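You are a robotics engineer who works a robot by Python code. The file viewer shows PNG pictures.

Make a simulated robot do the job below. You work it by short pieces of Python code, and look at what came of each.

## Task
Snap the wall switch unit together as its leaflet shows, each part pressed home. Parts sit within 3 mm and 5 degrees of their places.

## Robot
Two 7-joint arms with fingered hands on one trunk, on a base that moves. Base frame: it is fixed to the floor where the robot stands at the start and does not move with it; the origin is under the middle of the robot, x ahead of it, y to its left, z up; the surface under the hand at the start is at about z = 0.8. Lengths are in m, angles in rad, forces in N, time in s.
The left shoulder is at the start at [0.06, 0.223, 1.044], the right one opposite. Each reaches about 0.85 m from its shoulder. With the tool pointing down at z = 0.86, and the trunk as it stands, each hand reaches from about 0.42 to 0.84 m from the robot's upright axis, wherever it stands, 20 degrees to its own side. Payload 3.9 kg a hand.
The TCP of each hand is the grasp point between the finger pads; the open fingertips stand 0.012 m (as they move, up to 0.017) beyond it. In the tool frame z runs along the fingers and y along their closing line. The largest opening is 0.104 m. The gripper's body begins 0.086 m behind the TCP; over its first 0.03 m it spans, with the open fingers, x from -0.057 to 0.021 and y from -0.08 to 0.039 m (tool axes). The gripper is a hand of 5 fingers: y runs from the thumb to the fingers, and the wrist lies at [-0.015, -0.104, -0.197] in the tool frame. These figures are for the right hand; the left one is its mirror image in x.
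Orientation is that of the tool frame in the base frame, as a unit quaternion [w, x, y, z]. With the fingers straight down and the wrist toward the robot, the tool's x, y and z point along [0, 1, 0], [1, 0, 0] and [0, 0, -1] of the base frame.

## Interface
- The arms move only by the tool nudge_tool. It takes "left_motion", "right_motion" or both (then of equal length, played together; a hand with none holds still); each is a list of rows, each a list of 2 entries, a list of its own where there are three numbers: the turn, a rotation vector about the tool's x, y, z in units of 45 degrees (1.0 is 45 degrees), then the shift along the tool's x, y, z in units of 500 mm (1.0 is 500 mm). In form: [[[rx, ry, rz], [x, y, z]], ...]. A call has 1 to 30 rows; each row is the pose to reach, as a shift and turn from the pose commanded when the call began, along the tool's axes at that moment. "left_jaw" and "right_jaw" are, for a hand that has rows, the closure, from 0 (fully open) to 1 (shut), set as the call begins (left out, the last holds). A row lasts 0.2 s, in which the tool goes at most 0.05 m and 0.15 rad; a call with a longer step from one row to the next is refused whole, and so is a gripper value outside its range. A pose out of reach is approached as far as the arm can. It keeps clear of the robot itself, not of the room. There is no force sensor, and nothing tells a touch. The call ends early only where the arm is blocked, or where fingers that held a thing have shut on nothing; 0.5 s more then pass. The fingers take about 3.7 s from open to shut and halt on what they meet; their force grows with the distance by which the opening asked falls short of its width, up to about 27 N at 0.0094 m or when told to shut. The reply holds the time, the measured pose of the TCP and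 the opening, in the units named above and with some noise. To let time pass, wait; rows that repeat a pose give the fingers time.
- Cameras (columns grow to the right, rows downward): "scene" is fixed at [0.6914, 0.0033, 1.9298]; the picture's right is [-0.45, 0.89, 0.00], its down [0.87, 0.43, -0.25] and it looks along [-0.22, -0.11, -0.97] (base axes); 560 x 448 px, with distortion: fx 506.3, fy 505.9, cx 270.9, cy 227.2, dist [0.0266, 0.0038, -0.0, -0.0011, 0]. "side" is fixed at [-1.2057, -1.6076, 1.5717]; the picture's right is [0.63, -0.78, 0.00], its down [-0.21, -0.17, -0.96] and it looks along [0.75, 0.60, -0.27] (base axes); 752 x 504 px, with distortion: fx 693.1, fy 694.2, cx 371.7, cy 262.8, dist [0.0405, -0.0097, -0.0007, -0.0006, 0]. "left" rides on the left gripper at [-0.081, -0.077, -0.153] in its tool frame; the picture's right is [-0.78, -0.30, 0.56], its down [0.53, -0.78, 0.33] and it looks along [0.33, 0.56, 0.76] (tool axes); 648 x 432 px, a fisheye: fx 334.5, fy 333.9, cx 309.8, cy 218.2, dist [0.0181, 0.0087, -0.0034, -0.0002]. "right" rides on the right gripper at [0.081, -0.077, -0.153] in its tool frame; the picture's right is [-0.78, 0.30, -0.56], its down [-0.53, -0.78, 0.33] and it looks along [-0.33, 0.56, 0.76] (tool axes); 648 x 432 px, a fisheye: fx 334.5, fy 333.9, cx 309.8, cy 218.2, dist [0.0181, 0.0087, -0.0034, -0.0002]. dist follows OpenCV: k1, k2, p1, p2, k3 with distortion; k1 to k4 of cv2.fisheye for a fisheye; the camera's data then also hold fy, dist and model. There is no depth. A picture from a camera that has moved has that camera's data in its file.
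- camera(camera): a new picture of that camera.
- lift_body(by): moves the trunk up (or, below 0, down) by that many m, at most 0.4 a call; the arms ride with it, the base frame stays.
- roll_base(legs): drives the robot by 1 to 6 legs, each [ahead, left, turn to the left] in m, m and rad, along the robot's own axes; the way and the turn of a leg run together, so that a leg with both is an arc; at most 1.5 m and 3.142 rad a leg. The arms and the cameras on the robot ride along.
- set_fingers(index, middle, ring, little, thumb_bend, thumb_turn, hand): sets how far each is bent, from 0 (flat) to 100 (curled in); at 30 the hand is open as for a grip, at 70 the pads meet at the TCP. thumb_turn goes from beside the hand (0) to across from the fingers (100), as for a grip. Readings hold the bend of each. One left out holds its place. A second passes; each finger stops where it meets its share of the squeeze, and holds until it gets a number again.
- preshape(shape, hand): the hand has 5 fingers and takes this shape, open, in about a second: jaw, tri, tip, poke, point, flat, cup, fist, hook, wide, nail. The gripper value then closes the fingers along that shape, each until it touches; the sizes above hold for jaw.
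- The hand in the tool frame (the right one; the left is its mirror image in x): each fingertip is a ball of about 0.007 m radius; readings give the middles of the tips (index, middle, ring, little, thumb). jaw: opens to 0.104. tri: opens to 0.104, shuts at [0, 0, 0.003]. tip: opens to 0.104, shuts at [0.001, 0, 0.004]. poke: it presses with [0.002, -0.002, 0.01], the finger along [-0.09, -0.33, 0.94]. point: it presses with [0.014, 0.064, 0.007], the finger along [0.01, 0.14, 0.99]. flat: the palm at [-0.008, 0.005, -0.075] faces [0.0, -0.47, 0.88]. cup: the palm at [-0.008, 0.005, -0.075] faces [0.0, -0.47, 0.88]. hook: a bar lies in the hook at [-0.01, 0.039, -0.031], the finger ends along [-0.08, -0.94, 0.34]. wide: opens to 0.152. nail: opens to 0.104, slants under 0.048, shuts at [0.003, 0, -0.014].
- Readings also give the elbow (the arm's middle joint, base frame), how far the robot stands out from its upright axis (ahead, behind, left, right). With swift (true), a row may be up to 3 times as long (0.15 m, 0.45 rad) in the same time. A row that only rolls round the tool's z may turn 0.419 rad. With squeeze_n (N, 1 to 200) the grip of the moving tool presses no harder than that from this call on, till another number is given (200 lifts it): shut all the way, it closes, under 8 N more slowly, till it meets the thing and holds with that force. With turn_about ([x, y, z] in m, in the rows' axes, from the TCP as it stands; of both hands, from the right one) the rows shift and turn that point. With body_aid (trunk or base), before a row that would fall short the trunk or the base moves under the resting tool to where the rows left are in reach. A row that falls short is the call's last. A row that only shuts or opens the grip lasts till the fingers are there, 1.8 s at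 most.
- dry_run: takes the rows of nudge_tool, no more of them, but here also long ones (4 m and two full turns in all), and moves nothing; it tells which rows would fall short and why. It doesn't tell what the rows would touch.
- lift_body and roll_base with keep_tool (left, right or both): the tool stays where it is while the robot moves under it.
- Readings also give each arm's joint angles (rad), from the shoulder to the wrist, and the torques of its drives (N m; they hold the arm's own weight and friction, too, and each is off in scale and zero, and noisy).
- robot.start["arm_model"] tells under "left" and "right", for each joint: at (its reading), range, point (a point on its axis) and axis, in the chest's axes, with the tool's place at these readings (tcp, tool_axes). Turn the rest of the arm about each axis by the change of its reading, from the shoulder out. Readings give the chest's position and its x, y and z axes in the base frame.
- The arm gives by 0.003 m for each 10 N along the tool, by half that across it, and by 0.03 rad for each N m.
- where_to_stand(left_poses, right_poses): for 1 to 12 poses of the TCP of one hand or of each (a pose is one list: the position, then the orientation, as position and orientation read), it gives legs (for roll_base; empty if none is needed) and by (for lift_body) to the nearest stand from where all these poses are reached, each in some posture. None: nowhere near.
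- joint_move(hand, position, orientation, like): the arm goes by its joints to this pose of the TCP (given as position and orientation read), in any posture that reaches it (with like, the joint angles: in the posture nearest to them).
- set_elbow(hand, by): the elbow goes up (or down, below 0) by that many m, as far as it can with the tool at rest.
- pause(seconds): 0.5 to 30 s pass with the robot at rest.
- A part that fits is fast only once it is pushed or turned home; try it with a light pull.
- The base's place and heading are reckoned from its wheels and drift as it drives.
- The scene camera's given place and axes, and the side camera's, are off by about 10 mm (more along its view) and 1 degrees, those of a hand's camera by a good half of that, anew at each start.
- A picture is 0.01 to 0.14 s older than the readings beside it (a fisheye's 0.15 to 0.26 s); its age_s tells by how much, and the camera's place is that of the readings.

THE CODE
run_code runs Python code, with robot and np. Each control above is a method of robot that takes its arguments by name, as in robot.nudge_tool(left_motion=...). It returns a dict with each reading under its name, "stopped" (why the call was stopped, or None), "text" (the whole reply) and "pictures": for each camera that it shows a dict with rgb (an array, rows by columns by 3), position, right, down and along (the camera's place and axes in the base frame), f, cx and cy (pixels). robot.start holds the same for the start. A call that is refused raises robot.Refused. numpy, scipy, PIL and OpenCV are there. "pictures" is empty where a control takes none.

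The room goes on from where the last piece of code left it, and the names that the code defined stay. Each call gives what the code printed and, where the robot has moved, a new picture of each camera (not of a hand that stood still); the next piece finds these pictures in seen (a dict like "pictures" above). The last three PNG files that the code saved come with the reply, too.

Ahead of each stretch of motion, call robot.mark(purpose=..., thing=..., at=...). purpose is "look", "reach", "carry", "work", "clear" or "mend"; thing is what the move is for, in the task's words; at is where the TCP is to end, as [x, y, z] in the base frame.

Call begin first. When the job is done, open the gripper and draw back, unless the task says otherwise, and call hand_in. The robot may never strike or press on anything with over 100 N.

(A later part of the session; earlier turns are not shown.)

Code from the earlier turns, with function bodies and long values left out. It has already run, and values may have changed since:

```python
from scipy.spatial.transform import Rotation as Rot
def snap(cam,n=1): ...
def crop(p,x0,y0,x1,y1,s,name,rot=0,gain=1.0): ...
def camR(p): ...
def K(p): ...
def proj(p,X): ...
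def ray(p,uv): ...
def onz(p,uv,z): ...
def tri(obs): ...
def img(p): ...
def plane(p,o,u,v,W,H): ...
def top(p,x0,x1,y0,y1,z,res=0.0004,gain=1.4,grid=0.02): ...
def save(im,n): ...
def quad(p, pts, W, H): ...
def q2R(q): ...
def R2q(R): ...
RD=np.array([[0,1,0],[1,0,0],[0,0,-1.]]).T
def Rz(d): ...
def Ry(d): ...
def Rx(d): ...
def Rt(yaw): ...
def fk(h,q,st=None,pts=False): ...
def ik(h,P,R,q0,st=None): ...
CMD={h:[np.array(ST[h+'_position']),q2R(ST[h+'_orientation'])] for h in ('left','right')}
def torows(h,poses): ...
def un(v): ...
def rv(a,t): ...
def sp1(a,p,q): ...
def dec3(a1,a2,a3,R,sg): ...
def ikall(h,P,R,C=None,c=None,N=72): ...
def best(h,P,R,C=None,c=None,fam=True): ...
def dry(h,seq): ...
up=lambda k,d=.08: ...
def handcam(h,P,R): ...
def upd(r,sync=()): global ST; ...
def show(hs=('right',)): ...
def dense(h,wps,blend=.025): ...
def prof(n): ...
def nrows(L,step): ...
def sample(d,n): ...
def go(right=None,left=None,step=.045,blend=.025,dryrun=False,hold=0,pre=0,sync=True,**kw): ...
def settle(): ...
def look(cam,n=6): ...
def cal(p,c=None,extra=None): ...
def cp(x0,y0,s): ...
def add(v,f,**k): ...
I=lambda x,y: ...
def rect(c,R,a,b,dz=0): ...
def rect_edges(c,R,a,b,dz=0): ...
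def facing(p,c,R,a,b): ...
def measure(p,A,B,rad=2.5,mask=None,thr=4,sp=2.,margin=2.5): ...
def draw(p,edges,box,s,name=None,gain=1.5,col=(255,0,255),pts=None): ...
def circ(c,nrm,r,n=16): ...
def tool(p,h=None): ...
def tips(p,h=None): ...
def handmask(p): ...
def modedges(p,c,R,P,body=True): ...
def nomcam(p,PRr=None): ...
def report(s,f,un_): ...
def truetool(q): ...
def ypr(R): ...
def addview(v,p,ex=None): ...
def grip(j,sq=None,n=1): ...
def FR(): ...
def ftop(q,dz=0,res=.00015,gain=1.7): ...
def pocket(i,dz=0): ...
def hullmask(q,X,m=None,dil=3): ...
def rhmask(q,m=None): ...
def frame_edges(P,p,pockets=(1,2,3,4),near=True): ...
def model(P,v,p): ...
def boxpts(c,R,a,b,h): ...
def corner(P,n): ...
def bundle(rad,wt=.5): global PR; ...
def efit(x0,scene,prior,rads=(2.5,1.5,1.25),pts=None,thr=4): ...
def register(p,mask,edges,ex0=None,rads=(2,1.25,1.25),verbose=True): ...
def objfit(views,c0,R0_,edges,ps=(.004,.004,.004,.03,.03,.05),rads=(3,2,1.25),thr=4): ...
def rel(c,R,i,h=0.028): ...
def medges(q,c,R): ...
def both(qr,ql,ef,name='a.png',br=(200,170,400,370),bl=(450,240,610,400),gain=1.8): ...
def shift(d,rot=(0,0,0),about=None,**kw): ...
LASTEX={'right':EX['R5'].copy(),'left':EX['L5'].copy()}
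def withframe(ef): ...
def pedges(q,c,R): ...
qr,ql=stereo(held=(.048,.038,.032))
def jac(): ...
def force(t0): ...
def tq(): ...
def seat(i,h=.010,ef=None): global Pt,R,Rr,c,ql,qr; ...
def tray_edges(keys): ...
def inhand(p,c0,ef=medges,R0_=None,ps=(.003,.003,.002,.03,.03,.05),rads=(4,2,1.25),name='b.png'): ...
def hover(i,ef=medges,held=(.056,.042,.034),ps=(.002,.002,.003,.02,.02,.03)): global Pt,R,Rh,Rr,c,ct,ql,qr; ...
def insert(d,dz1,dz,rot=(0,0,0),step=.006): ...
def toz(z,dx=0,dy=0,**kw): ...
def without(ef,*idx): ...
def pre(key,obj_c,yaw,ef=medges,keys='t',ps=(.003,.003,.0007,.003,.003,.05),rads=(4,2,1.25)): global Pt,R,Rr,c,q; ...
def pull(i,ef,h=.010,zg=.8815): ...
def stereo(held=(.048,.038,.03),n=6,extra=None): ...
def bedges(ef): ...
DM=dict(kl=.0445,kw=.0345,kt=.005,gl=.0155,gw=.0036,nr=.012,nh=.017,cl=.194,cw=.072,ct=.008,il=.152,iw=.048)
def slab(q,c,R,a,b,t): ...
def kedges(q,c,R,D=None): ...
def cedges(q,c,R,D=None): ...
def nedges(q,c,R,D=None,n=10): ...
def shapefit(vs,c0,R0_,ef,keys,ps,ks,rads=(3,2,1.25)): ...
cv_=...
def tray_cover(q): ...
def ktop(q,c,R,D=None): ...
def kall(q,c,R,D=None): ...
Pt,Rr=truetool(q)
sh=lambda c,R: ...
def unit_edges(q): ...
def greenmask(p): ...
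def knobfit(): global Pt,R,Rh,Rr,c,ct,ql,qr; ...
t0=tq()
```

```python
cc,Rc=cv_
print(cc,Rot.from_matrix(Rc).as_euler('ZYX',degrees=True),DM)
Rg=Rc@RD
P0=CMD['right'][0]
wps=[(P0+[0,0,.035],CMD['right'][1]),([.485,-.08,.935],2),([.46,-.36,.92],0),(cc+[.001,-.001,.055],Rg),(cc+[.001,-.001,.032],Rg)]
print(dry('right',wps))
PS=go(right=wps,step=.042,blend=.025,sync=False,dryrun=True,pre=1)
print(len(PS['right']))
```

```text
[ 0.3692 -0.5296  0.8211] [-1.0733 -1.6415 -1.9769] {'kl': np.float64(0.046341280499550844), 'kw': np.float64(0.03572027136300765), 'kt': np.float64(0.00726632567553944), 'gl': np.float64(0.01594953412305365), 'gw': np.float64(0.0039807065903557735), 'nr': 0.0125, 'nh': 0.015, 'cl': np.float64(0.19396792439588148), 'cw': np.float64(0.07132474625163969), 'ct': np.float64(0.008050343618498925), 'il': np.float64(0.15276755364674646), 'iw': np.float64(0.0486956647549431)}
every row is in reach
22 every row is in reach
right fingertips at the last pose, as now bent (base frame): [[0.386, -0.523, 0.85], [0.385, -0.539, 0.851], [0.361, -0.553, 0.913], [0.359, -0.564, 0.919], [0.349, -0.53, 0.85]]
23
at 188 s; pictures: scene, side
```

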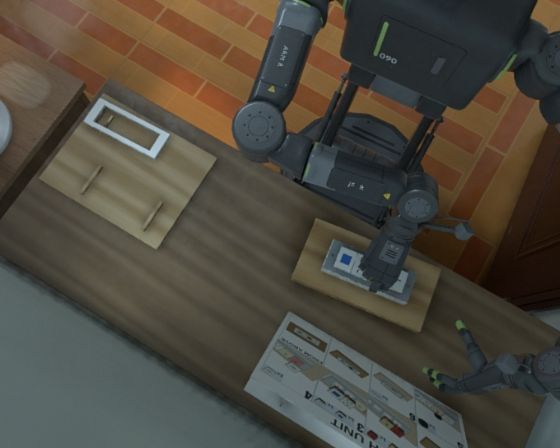

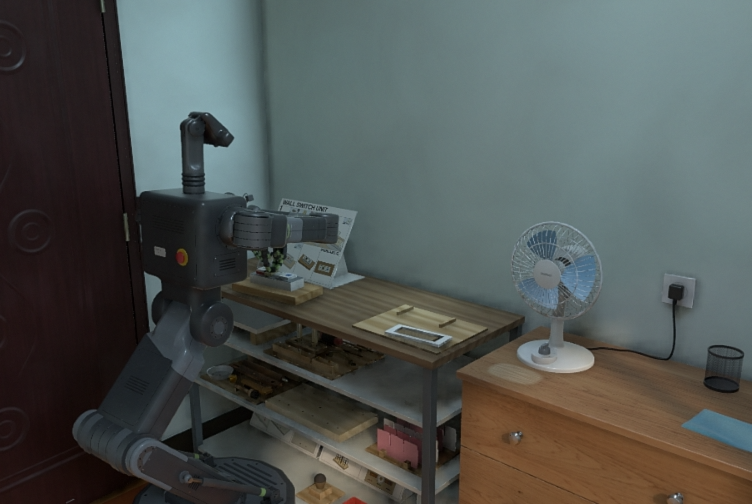

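```python
robot.mark(purpose='reach',thing='cover frame',at=[float(v) for v in cc+[0,0,.002]])
r=go(right=wps,step=.042,blend=.014,sync=False,pre=2,right_jaw=.13,squeeze_n=200)
settle()
p=look('right',8); q=cal(p); Pt,Rr=truetool(q)
c,R=objfit([(q,handmask(p))],cc,Rc,cedges,ps=(.003,.003,.002,.02,.02,.05),rads=(4,2,1.25))
print('tool',Pt,ypr(Rr),'cmd-true',CMD['right'][0]-Pt,'\nobj',c,Rot.from_matrix(R).as_euler('ZYX',degrees=True),'in tool',Rr.T@(c-Pt))
E,U=cedges(q,c,R); draw(q,[e for e,u in zip(E,U) if u],(50,120,480,432),3.4,'a.png',1.3)
```

```text
t 195.4 stopped None
right [ 0.3703 -0.5316  0.8548] err mm [ 0.1 -1.   1.7] rot err deg [-0.2  -0.24  0.13] w 0.0924 
 q [1.34, 1.782, -1.676, 1.881, 1.288, -0.525, 0.265] elbow [-0.0227, -0.5488, 1.1618] 
 tq [4.28, 5.71, 6.37, 0.06, -0.17, 0.54, 0.05] bend [35.0, 36.0, 95.0, 96.0, 34.0, 98.0] 
 tips [[0.0083, 0.0519, 0.0041], [-0.0076, 0.0524, 0.0041], [-0.0254, -0.0081, -0.0562], [-0.0367, -0.0085, -0.0618], [0.0003, -0.0545, 0.003]]
sd [0.15 0.09 0.33] [0.29 0.38 0.14] [{0: -0.1, 2: -0.0, 3: -0.0, 5: 0.0, 8: 0.2, 9: 0.0, 15: 0.1}]
tool [ 0.3706 -0.5309  0.8546] [-0.96 -1.87 -2.27] cmd-true [-0.0003  0.0002 -0.0015] 
obj [ 0.37   -0.5305  0.8216] [-0.8984 -1.2585 -1.8406] in tool [ 0.0017 -0.0016  0.0329]
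at 196 s; pictures: scene, right, side, a.png
```

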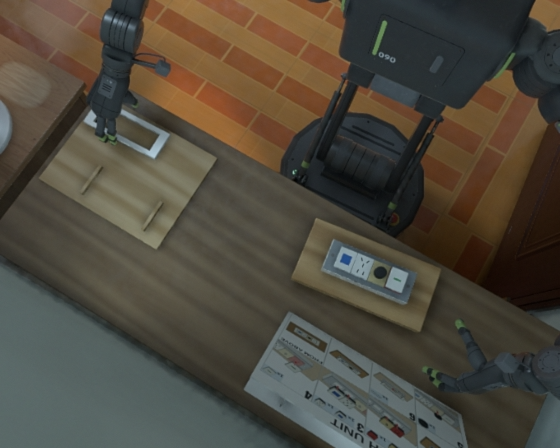

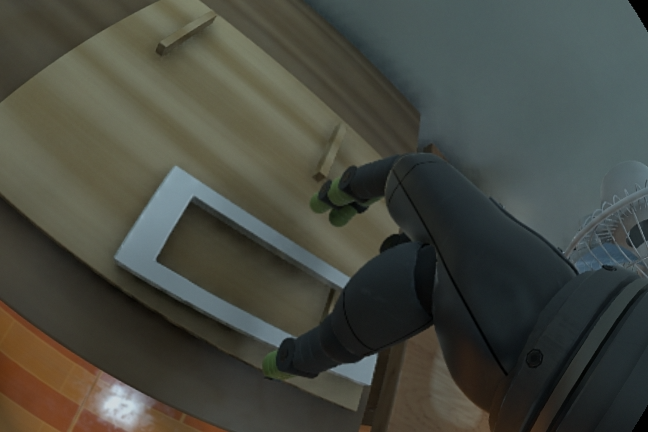

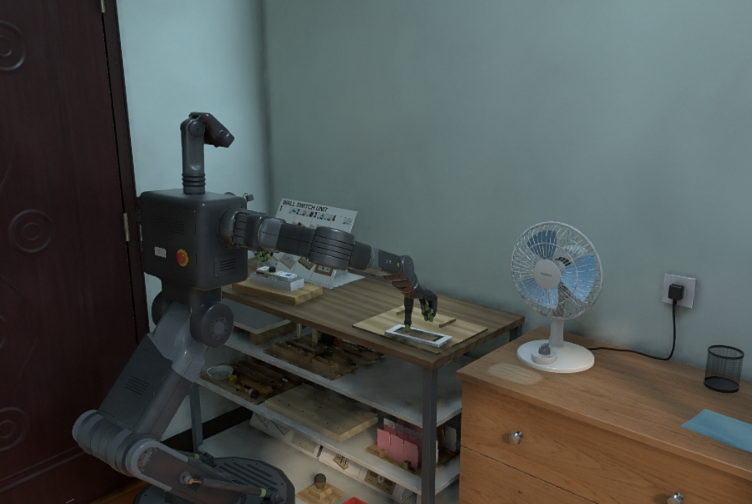

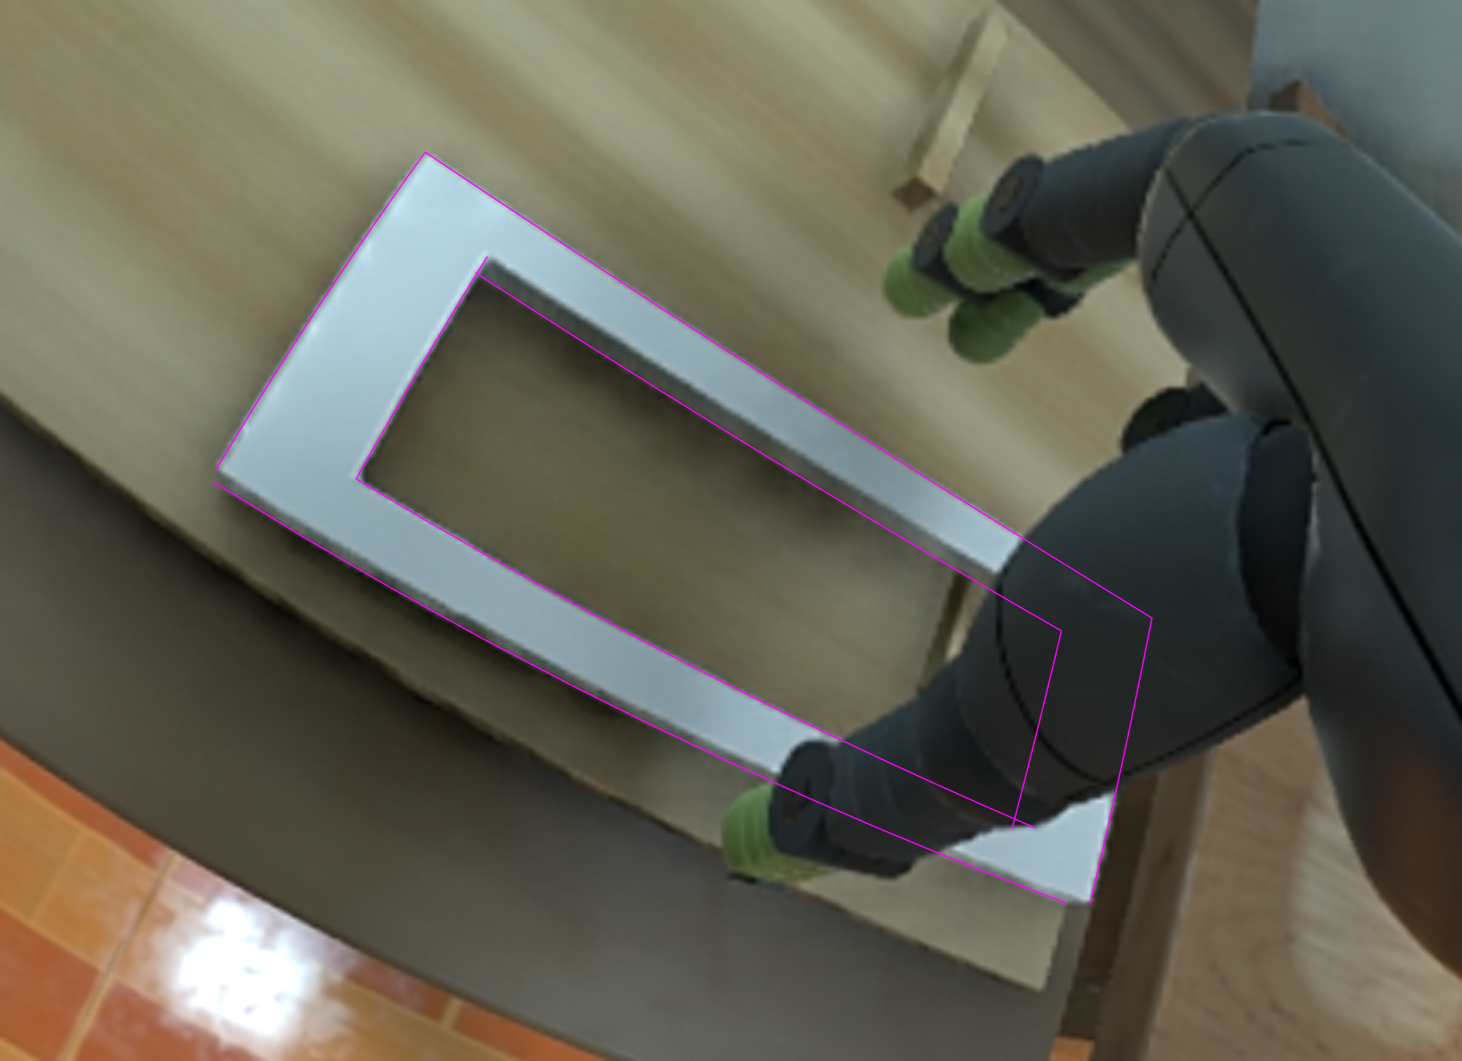

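```python
Rw=Rot.from_euler('ZYX',[-.95,-1.45,-1.9],degrees=True).as_matrix()@RD
dR=Rw@Rr.T
Pw=c-Rw@np.array([0.0003,-.001,.0006])
Pc=CMD['right'][0]+(Pw-Pt); print(Pw,Pc)
r=go(right=[(Pc,dR@CMD['right'][1])],step=.012,sync=False,right_jaw=.2)
settle()
p=look('right',6); q=cal(p); Pt,Rr=truetool(q)
c,R=objfit([(q,handmask(p))],c,R,cedges,ps=(.003,.003,.002,.02,.02,.05),rads=(4,2,1.25))
print('tool',Pt,ypr(Rr),'cmd-true',CMD['right'][0]-Pt,'\nobj',c,Rot.from_matrix(R).as_euler('ZYX',degrees=True),'in tool',Rr.T@(c-Pt))
it=Rr.T@(c-Pt)
if abs(it[2]-.0005)<.0012 and abs(it[1]+.001)<.002:
    grip(1,14,n=1); settle()
    p=look('right',6); ct,Rh=inhand(p,it,cedges)
    q=cal(p); Pt,Rr=truetool(q); c,R=Pt+Rr@ct,Rr@Rh
E,U=cedges(q,c,R); draw(q,[e for e,u in zip(E,U) if u],(50,90,480,432),3.4,'a.png',1.3)
```

```text
[ 0.371  -0.5308  0.8223] [ 0.3707 -0.5305  0.8207]
t 197.2 stopped None
right [ 0.3714 -0.5313  0.8222] err mm [ 0.7 -0.8  1.5] rot err deg [-0.33 -0.09  0.27] w 0.0821 
 q [1.297, 1.731, -1.731, 1.836, 1.227, -0.443, 0.325] elbow [-0.0044, -0.5523, 1.1598] 
 tq [4.39, 7.66, 6.17, 0.15, -0.16, 0.62, 0.05] bend [38.0, 38.0, 95.0, 96.0, 39.0, 98.0] 
 tips [[0.0089, 0.0482, 0.0027], [-0.0081, 0.0487, 0.0036], [-0.0249, -0.0072, -0.0548], [-0.0357, -0.0078, -0.0625], [0.0001, -0.0506, 0.0024]]
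sd [0.14 0.08 0.27] [0.23 0.32 0.12] [{0: -0.2, 2: -0.0, 3: -0.1, 5: 0.2, 8: 0.3, 9: -0.2, 15: 0.1}]
tool [ 0.3706 -0.5311  0.822 ] [-0.92 -1.22 -2.05] cmd-true [ 0.0001  0.0005 -0.0012] 
obj [ 0.3724 -0.5311  0.8212] [-1.163  -1.185  -1.8635] in tool [0.0001 0.0018 0.0008]
at 198 s; pictures: scene, right, side, a.png
```

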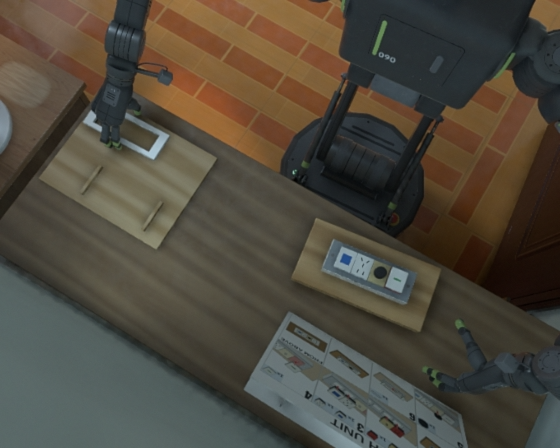

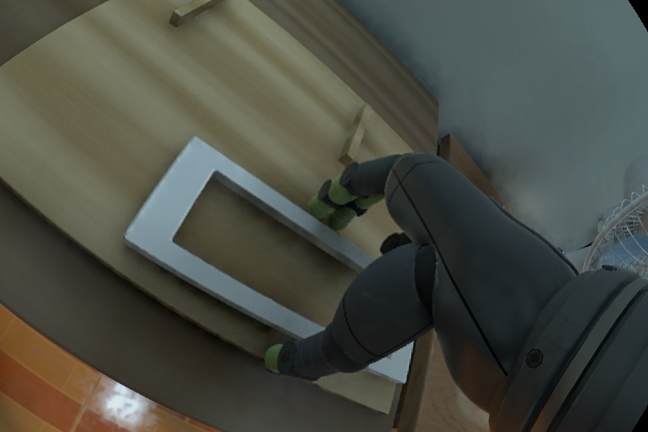

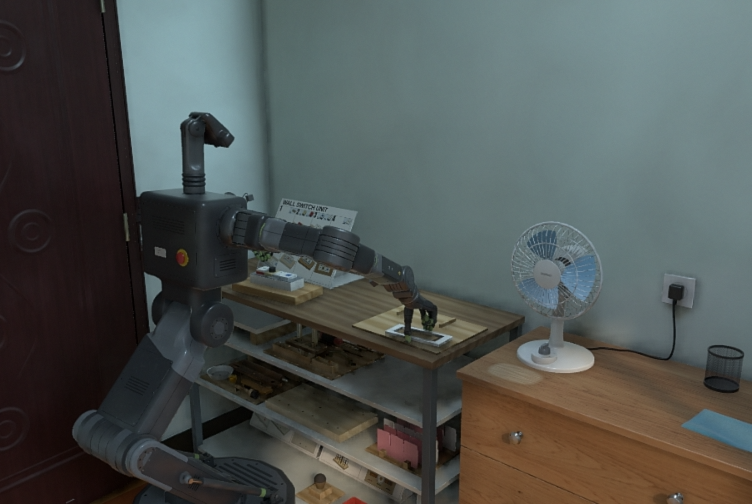

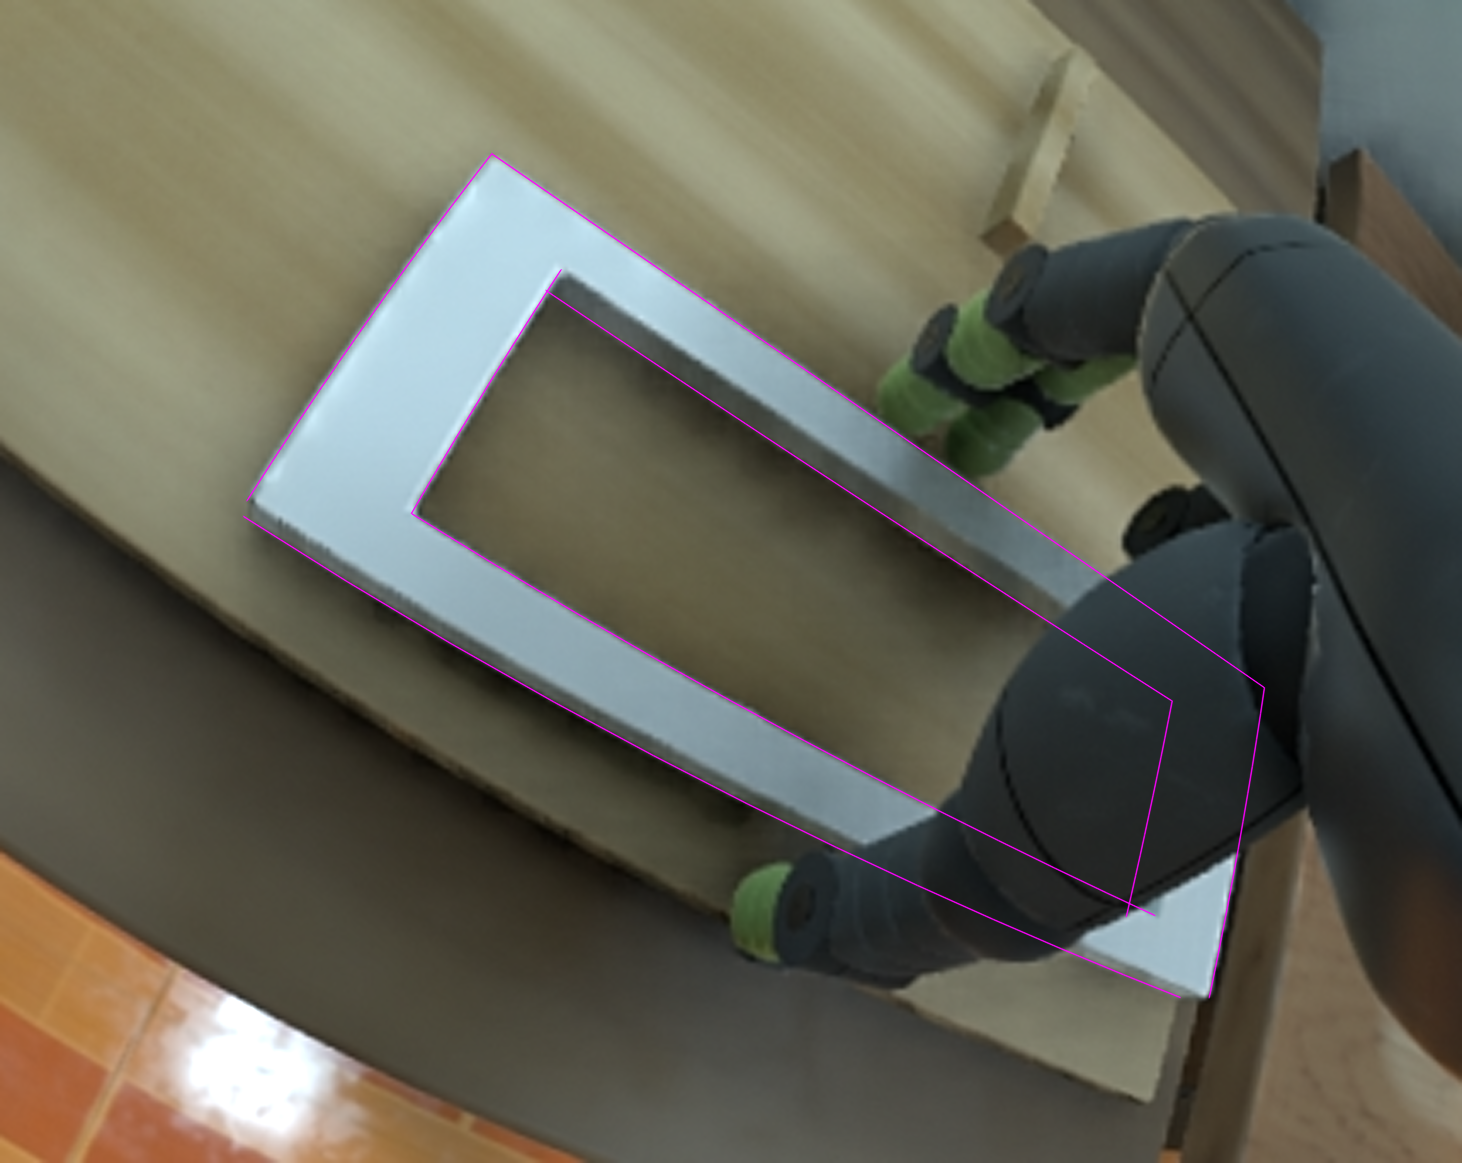

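```python
P,R_=CMD['right']
r=go(right=[(P+R_@np.array([0,.002,0]),R_)],step=.004,sync=False,right_jaw=1,squeeze_n=14,hold=4)
settle()
p=look('right',6); ct,Rh=inhand(p,[0,-.001,.0008],cedges)
q=cal(p); Pt,Rr=truetool(q); c,R=Pt+Rr@ct,Rr@Rh
print(c,Rot.from_matrix(R).as_euler('ZYX',degrees=True))
E,U=cedges(q,c,R); draw(q,[e for e,u in zip(E,U) if u],(50,90,480,432),3.4,'a.png',1.3); show()
```

```text
t 199.2 stopped None
right [ 0.3725 -0.5315  0.8213] err mm [-0.2 -0.9  0.5] rot err deg [-0.33 -0.09  0.27] w 0.0664 
 q [1.297, 1.726, -1.728, 1.833, 1.225, -0.445, 0.328] elbow [-0.0013, -0.5518, 1.1562] 
 tq [4.71, 7.34, 6.32, -0.03, -0.09, 0.55, 0.02] bend [44.0, 44.0, 99.0, 99.0, 45.0, 99.0] 
 tips [[0.0078, 0.0399, 0.0046], [-0.009, 0.0401, 0.0046], [-0.0251, -0.0076, -0.0613], [-0.0363, -0.007, -0.0654], [-0.0001, -0.0411, 0.0034]]
sd [0.14 0.08 0.27] [0.23 0.33 0.12] [{0: -0.1, 2: -0.0, 3: -0.1, 5: 0.1, 8: 0.2, 9: -0.0, 15: 0.1}]
in tool [-0.0002  0.0002  0.0007] rot [-0.21  0.08  0.16]
[ 0.3721 -0.5305  0.8207] [-1.1939 -1.1301 -1.7992]
t 199.7 stopped None
right [ 0.3725 -0.5315  0.8212] err mm [-0.2 -0.9  0.4] rot err deg [-0.33 -0.09  0.27] w 0.0659 
 q [1.297, 1.726, -1.728, 1.833, 1.225, -0.445, 0.328] elbow [-0.0013, -0.5518, 1.1562] 
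 tq [4.73, 7.46, 6.34, -0.12, -0.08, 0.57, 0.03] bend [44.0, 44.0, 100.0, 100.0, 45.0, 99.0] 
 tips [[0.0078, 0.0399, 0.0046], [-0.0089, 0.0404, 0.0031], [-0.0255, -0.0064, -0.0638], [-0.0358, -0.0068, -0.0688], [-0.0001, -0.0411, 0.0034]]
at 200 s; pictures: scene, right, side, b.png, a.png
```

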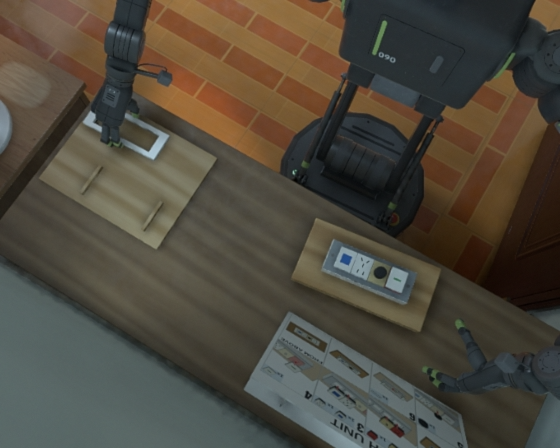

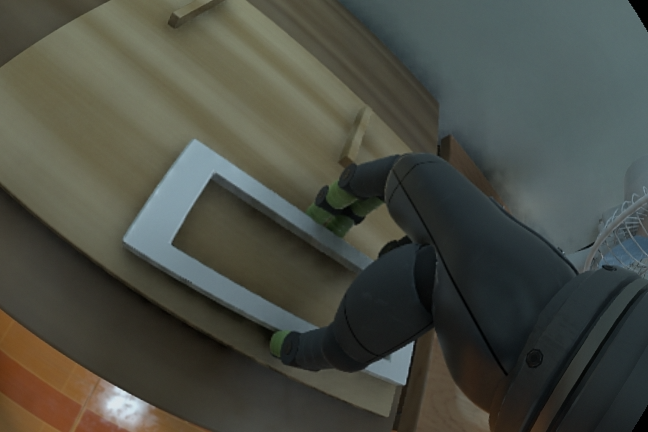

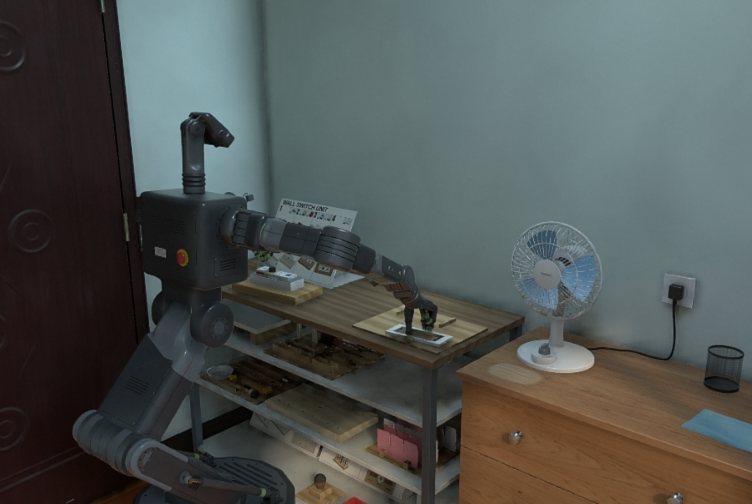

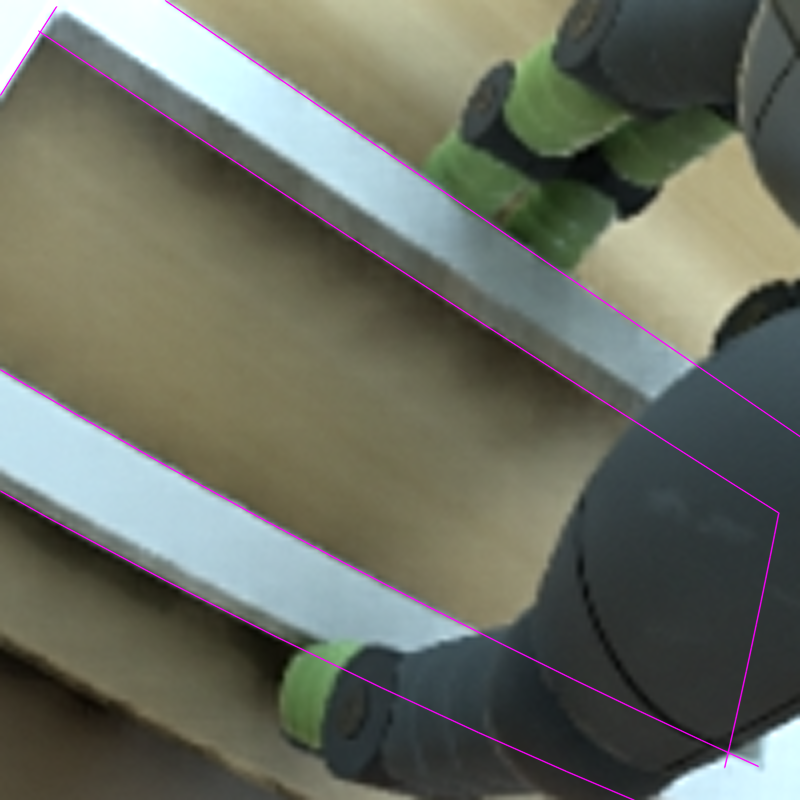

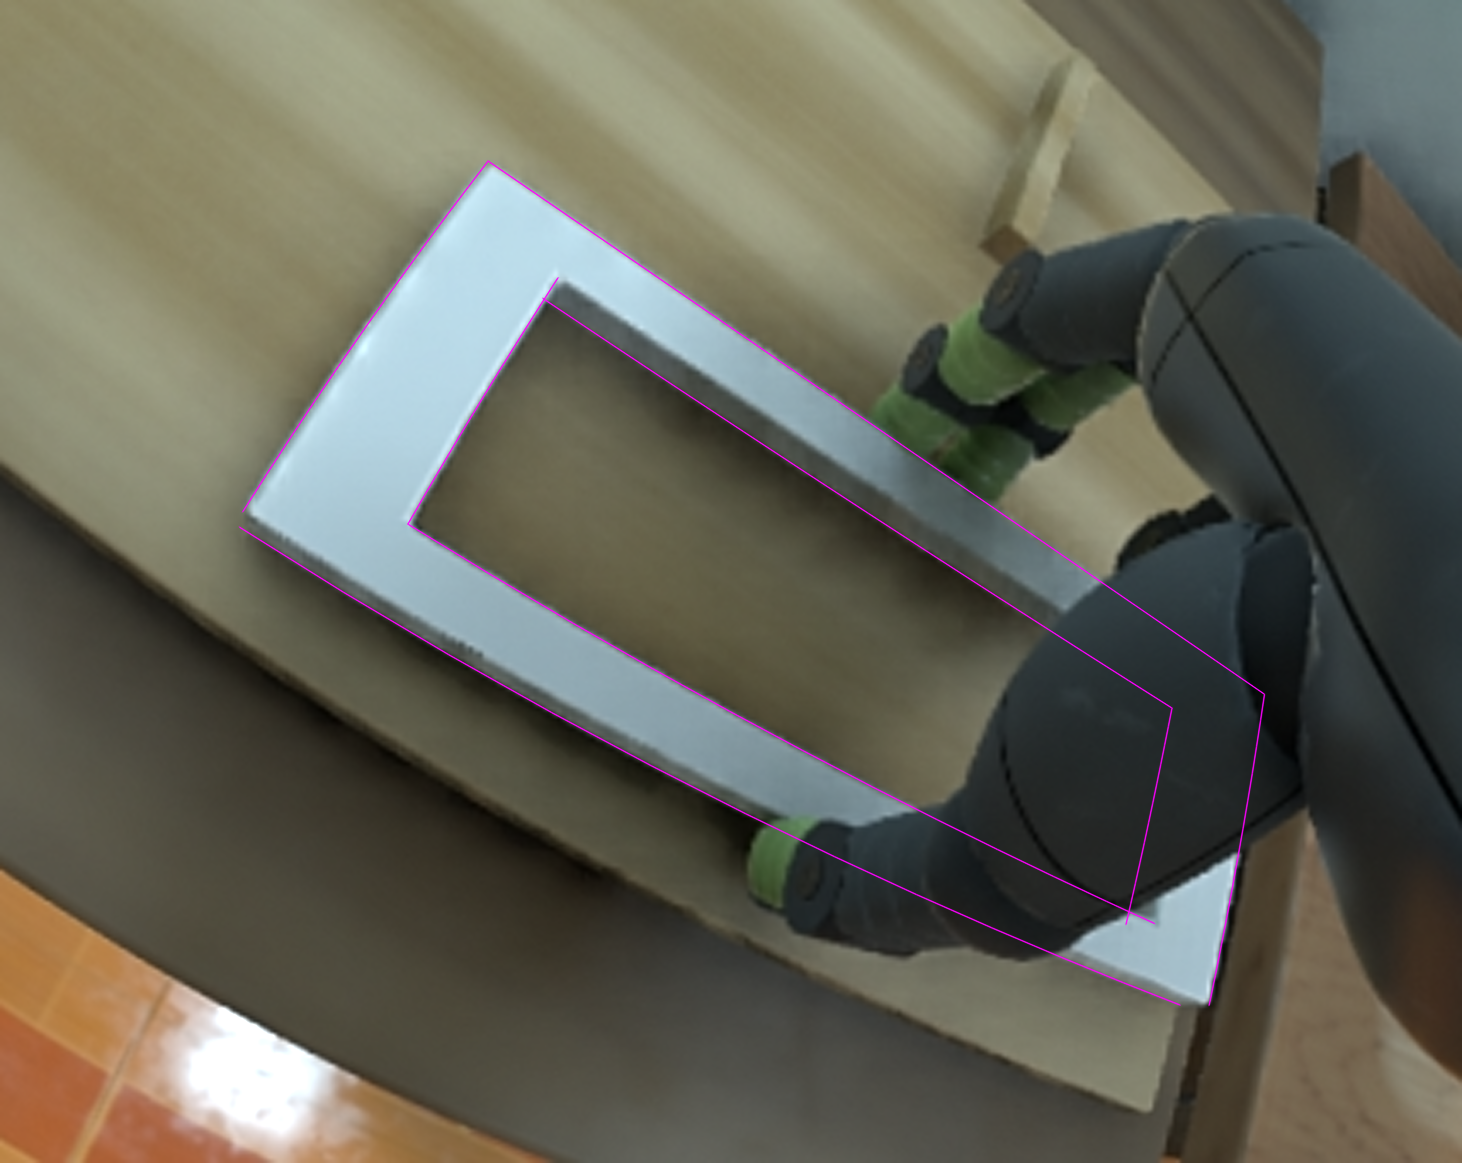

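```python
F,RF=FR()
robot.mark(purpose='carry',thing='cover frame',at=[float(v) for v in F+[0,0,.009]])
P,R_=CMD['right']
Rend=Rz(4.2)@Rx(.4)@RD
wps=[(P+[0,0,.03],R_),(P+[.004,.006,.055],R_)]
wps2=[(P+[.02,.03,.08],Rt(-1)),([.46,-.36,.925],0),([.485,-.10,.935],2.5),(F+[.004,-.012,.068],Rend),(F+[.0018,-.0013,.052],Rend)]
print(dry('right',wps+wps2))
r=go(right=wps,step=.014,sync=False)
p=look('right',6); ct,Rh=inhand(p,ct,cedges)
```

```text
every row is in reach
t 201.9 stopped None
right [ 0.3758 -0.5237  0.8774] err mm [-0.9  0.9  1.6] rot err deg [-0.33 -0.09  0.27] w 0.0659 
 q [1.337, 1.78, -1.592, 1.902, 1.326, -0.614, 0.258] elbow [-0.0206, -0.5482, 1.166] 
 tq [4.72, 6.05, 6.73, -0.43, -0.04, 0.53, -0.01] bend [44.0, 44.0, 100.0, 100.0, 45.0, 99.0] 
 tips [[0.0078, 0.0399, 0.0046], [-0.0089, 0.0404, 0.0031], [-0.0255, -0.0052, -0.0654], [-0.0368, -0.006, -0.0696], [-0.0001, -0.0411, 0.0034]]
sd [0.14 0.08 0.28] [0.24 0.34 0.12] [{0: -0.2, 2: 0.0, 3: 0.2, 5: -0.0, 8: 0.2, 9: 0.0, 15: -0.2}]
in tool [-0.0002  0.0003  0.0009] rot [-0.32 -0.46 -0.33]
at 202 s; pictures: scene, right, side, b.png
```

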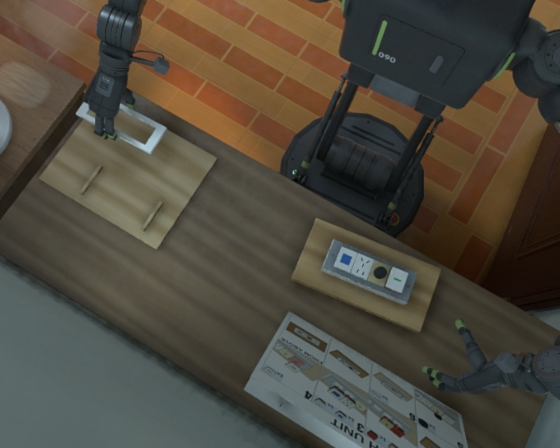

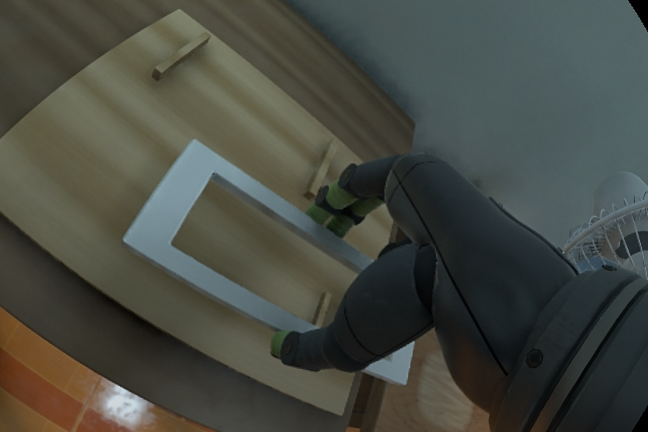

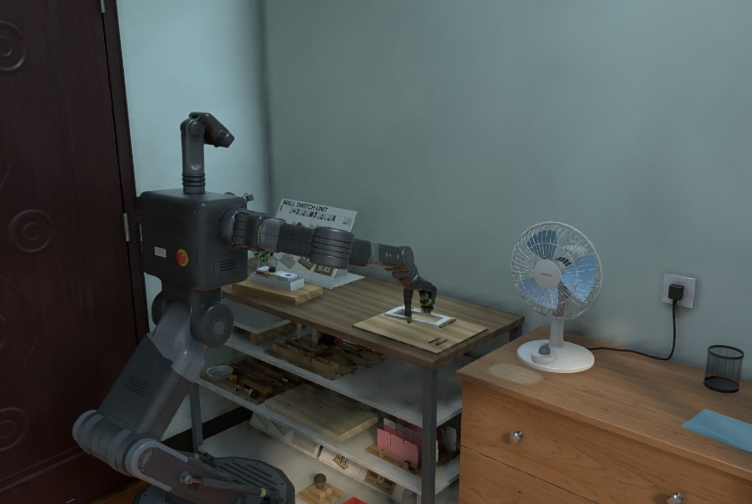

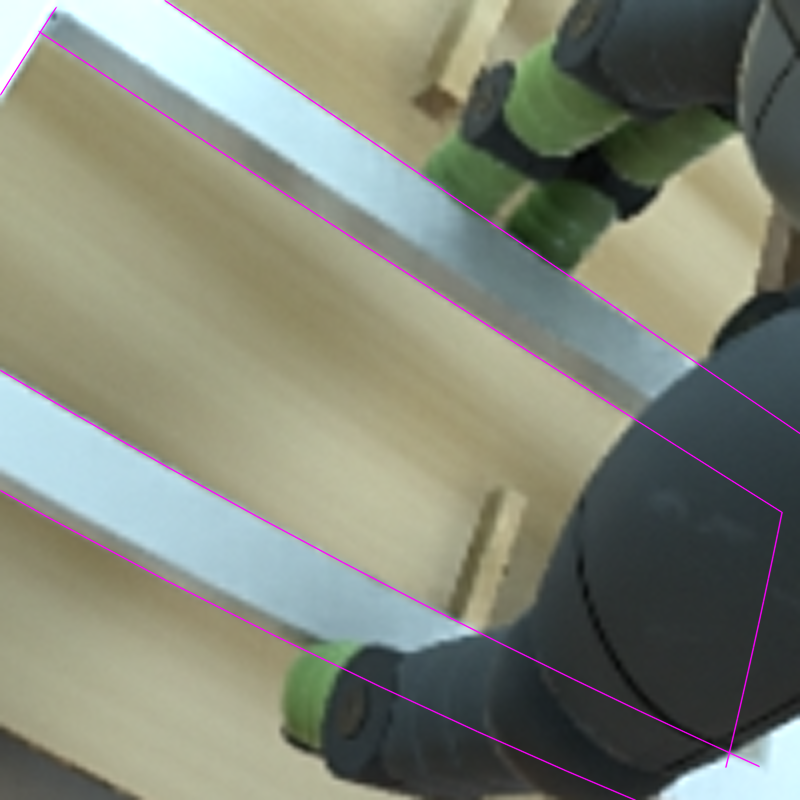

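```python
print(dry('right',wps2))
r=go(right=wps2,step=.04,blend=.02,sync=False)
settle()
def covermask(q,c,R,m,grow=.004):
    # four bars of the cover
    w,l,iw,il,t=[DM[k] for k in('cw','cl','iw','il','ct')]
    bars=[((-w/2,-iw/2),(-l/2,l/2)),((iw/2,w/2),(-l/2,l/2)),((-w/2,w/2),(-l/2,-il/2)),((-w/2,w/2),(il/2,l/2))]
    for (x0,x1),(y0,y1) in bars:
        ys=np.linspace(y0-grow,y1+grow,9)
        for ya,yb in zip(ys[:-1],ys[1:]):
            X=np.array([c+R@np.array([x,y,z]) for x in(x0-grow,x1+grow) for y in(ya,yb) for z in(grow/2,-t-grow/2)])
            m=hullmask(q,X,m,1)
    return m
def cstereo(c_guess=None,n=8,grow=.002):
    out=[]
    for cam in('right','left'):
        p=look(cam,n); q=cal(p,extra=LASTEX[cam]); m=handmask(p)
        if c_guess is None:
            Pt,Rr=truetool(out[0] if out else q); cg=(Pt+Rr@ct,Rr@Rh)
        else: cg=c_guess
        m=covermask(q,*cg,m,grow)
        if cam=='left': m=rhmask(q,m)
        out.append(register(p,m,unit_edges,LASTEX[cam]))
    return out
def chover(ps=(.002,.002,.003,.02,.02,.03),guess=None,gain=1.6):
    global qr,ql,Pt,Rr,c,R,ct,Rh
    qr,ql=cstereo(guess); Pt,Rr=truetool(qr); print(Pt,ypr(Rr),'cmd-true',CMD['right'][0]-Pt)
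    g=guess or (Pt+Rr@ct,Rr@Rh)
    c,R=objfit([(qr,handmask(qr)),(ql,rhmask(ql)|handmask(ql))],*g,cedges,ps=ps,rads=(3,2,1.25)); rel(c,R,2.5,.008);print('in tool',Rr.T@(c-Pt))
    if guess is None: ct,Rh=Rr.T@(c-Pt),Rr.T@R
    E,U=cedges(qr,c,R); draw(qr,[e for e,u in zip(E,U) if u],(90,110,450,420),4,'a.png',gain)
    E,U=cedges(ql,c,R); draw(ql,[e for e,u in zip(E,U) if u],(380,170,648,432),5,'b.png',gain)
chover()
```

```text
every row is in reach
t 207.1 stopped None
right [0.4325 0.1222 0.9158] err mm [-0.9 -0.6 -1.9] rot err deg [-0.55 -0.2  -0.07] w 0.0659 
 q [1.489, 0.005, -1.564, 1.723, 0.789, -1.635, 1.614] elbow [0.3518, -0.2052, 1.1062] 
 tq [14.43, 0.03, 6.55, 0.63, -0.63, -0.01, 0.05] bend [44.0, 44.0, 100.0, 100.0, 45.0, 99.0] 
 tips [[0.0078, 0.0399, 0.0046], [-0.0077, 0.0406, 0.0045], [-0.0255, -0.0052, -0.0654], [-0.0368, -0.006, -0.0696], [-0.0001, -0.0411, 0.0034]]
right ex [-0.001  -0.0004 -0.0002  0.0024 -0.0005 -0.0005] n 12 bad {3: 0.7, 59: 0.7}
left ex [ 0.0003  0.0006  0.0001 -0.0011 -0.003  -0.0014] n 15 bad {57: 0.5}
[0.4319 0.1231 0.9148] [ 4.22 -0.08 -0.14] cmd-true [ 0.0014 -0.0003  0.0029]
sd [0.08 0.08 0.09] [0.07 0.2  0.07] [{0: -0.1, 2: -0.1, 3: -0.2, 5: -0.3, 8: 0.8, 9: -0.1, 15: -0.2}, {1: -0.4, 4: -0.8, 7: -0.3, 8: 0.0, 11: -0.0, 13: 0.1, 14: 0.0}]
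top rel pocket mm [ 0.87 -0.27 47.72] bottom [ 0.96 -0.37 39.72] rot [-0.65 -0.63 -0.72]
in tool [0.0008 0.0006 0.0014]
at 208 s; pictures: scene, right, side, a.png, b.png
```

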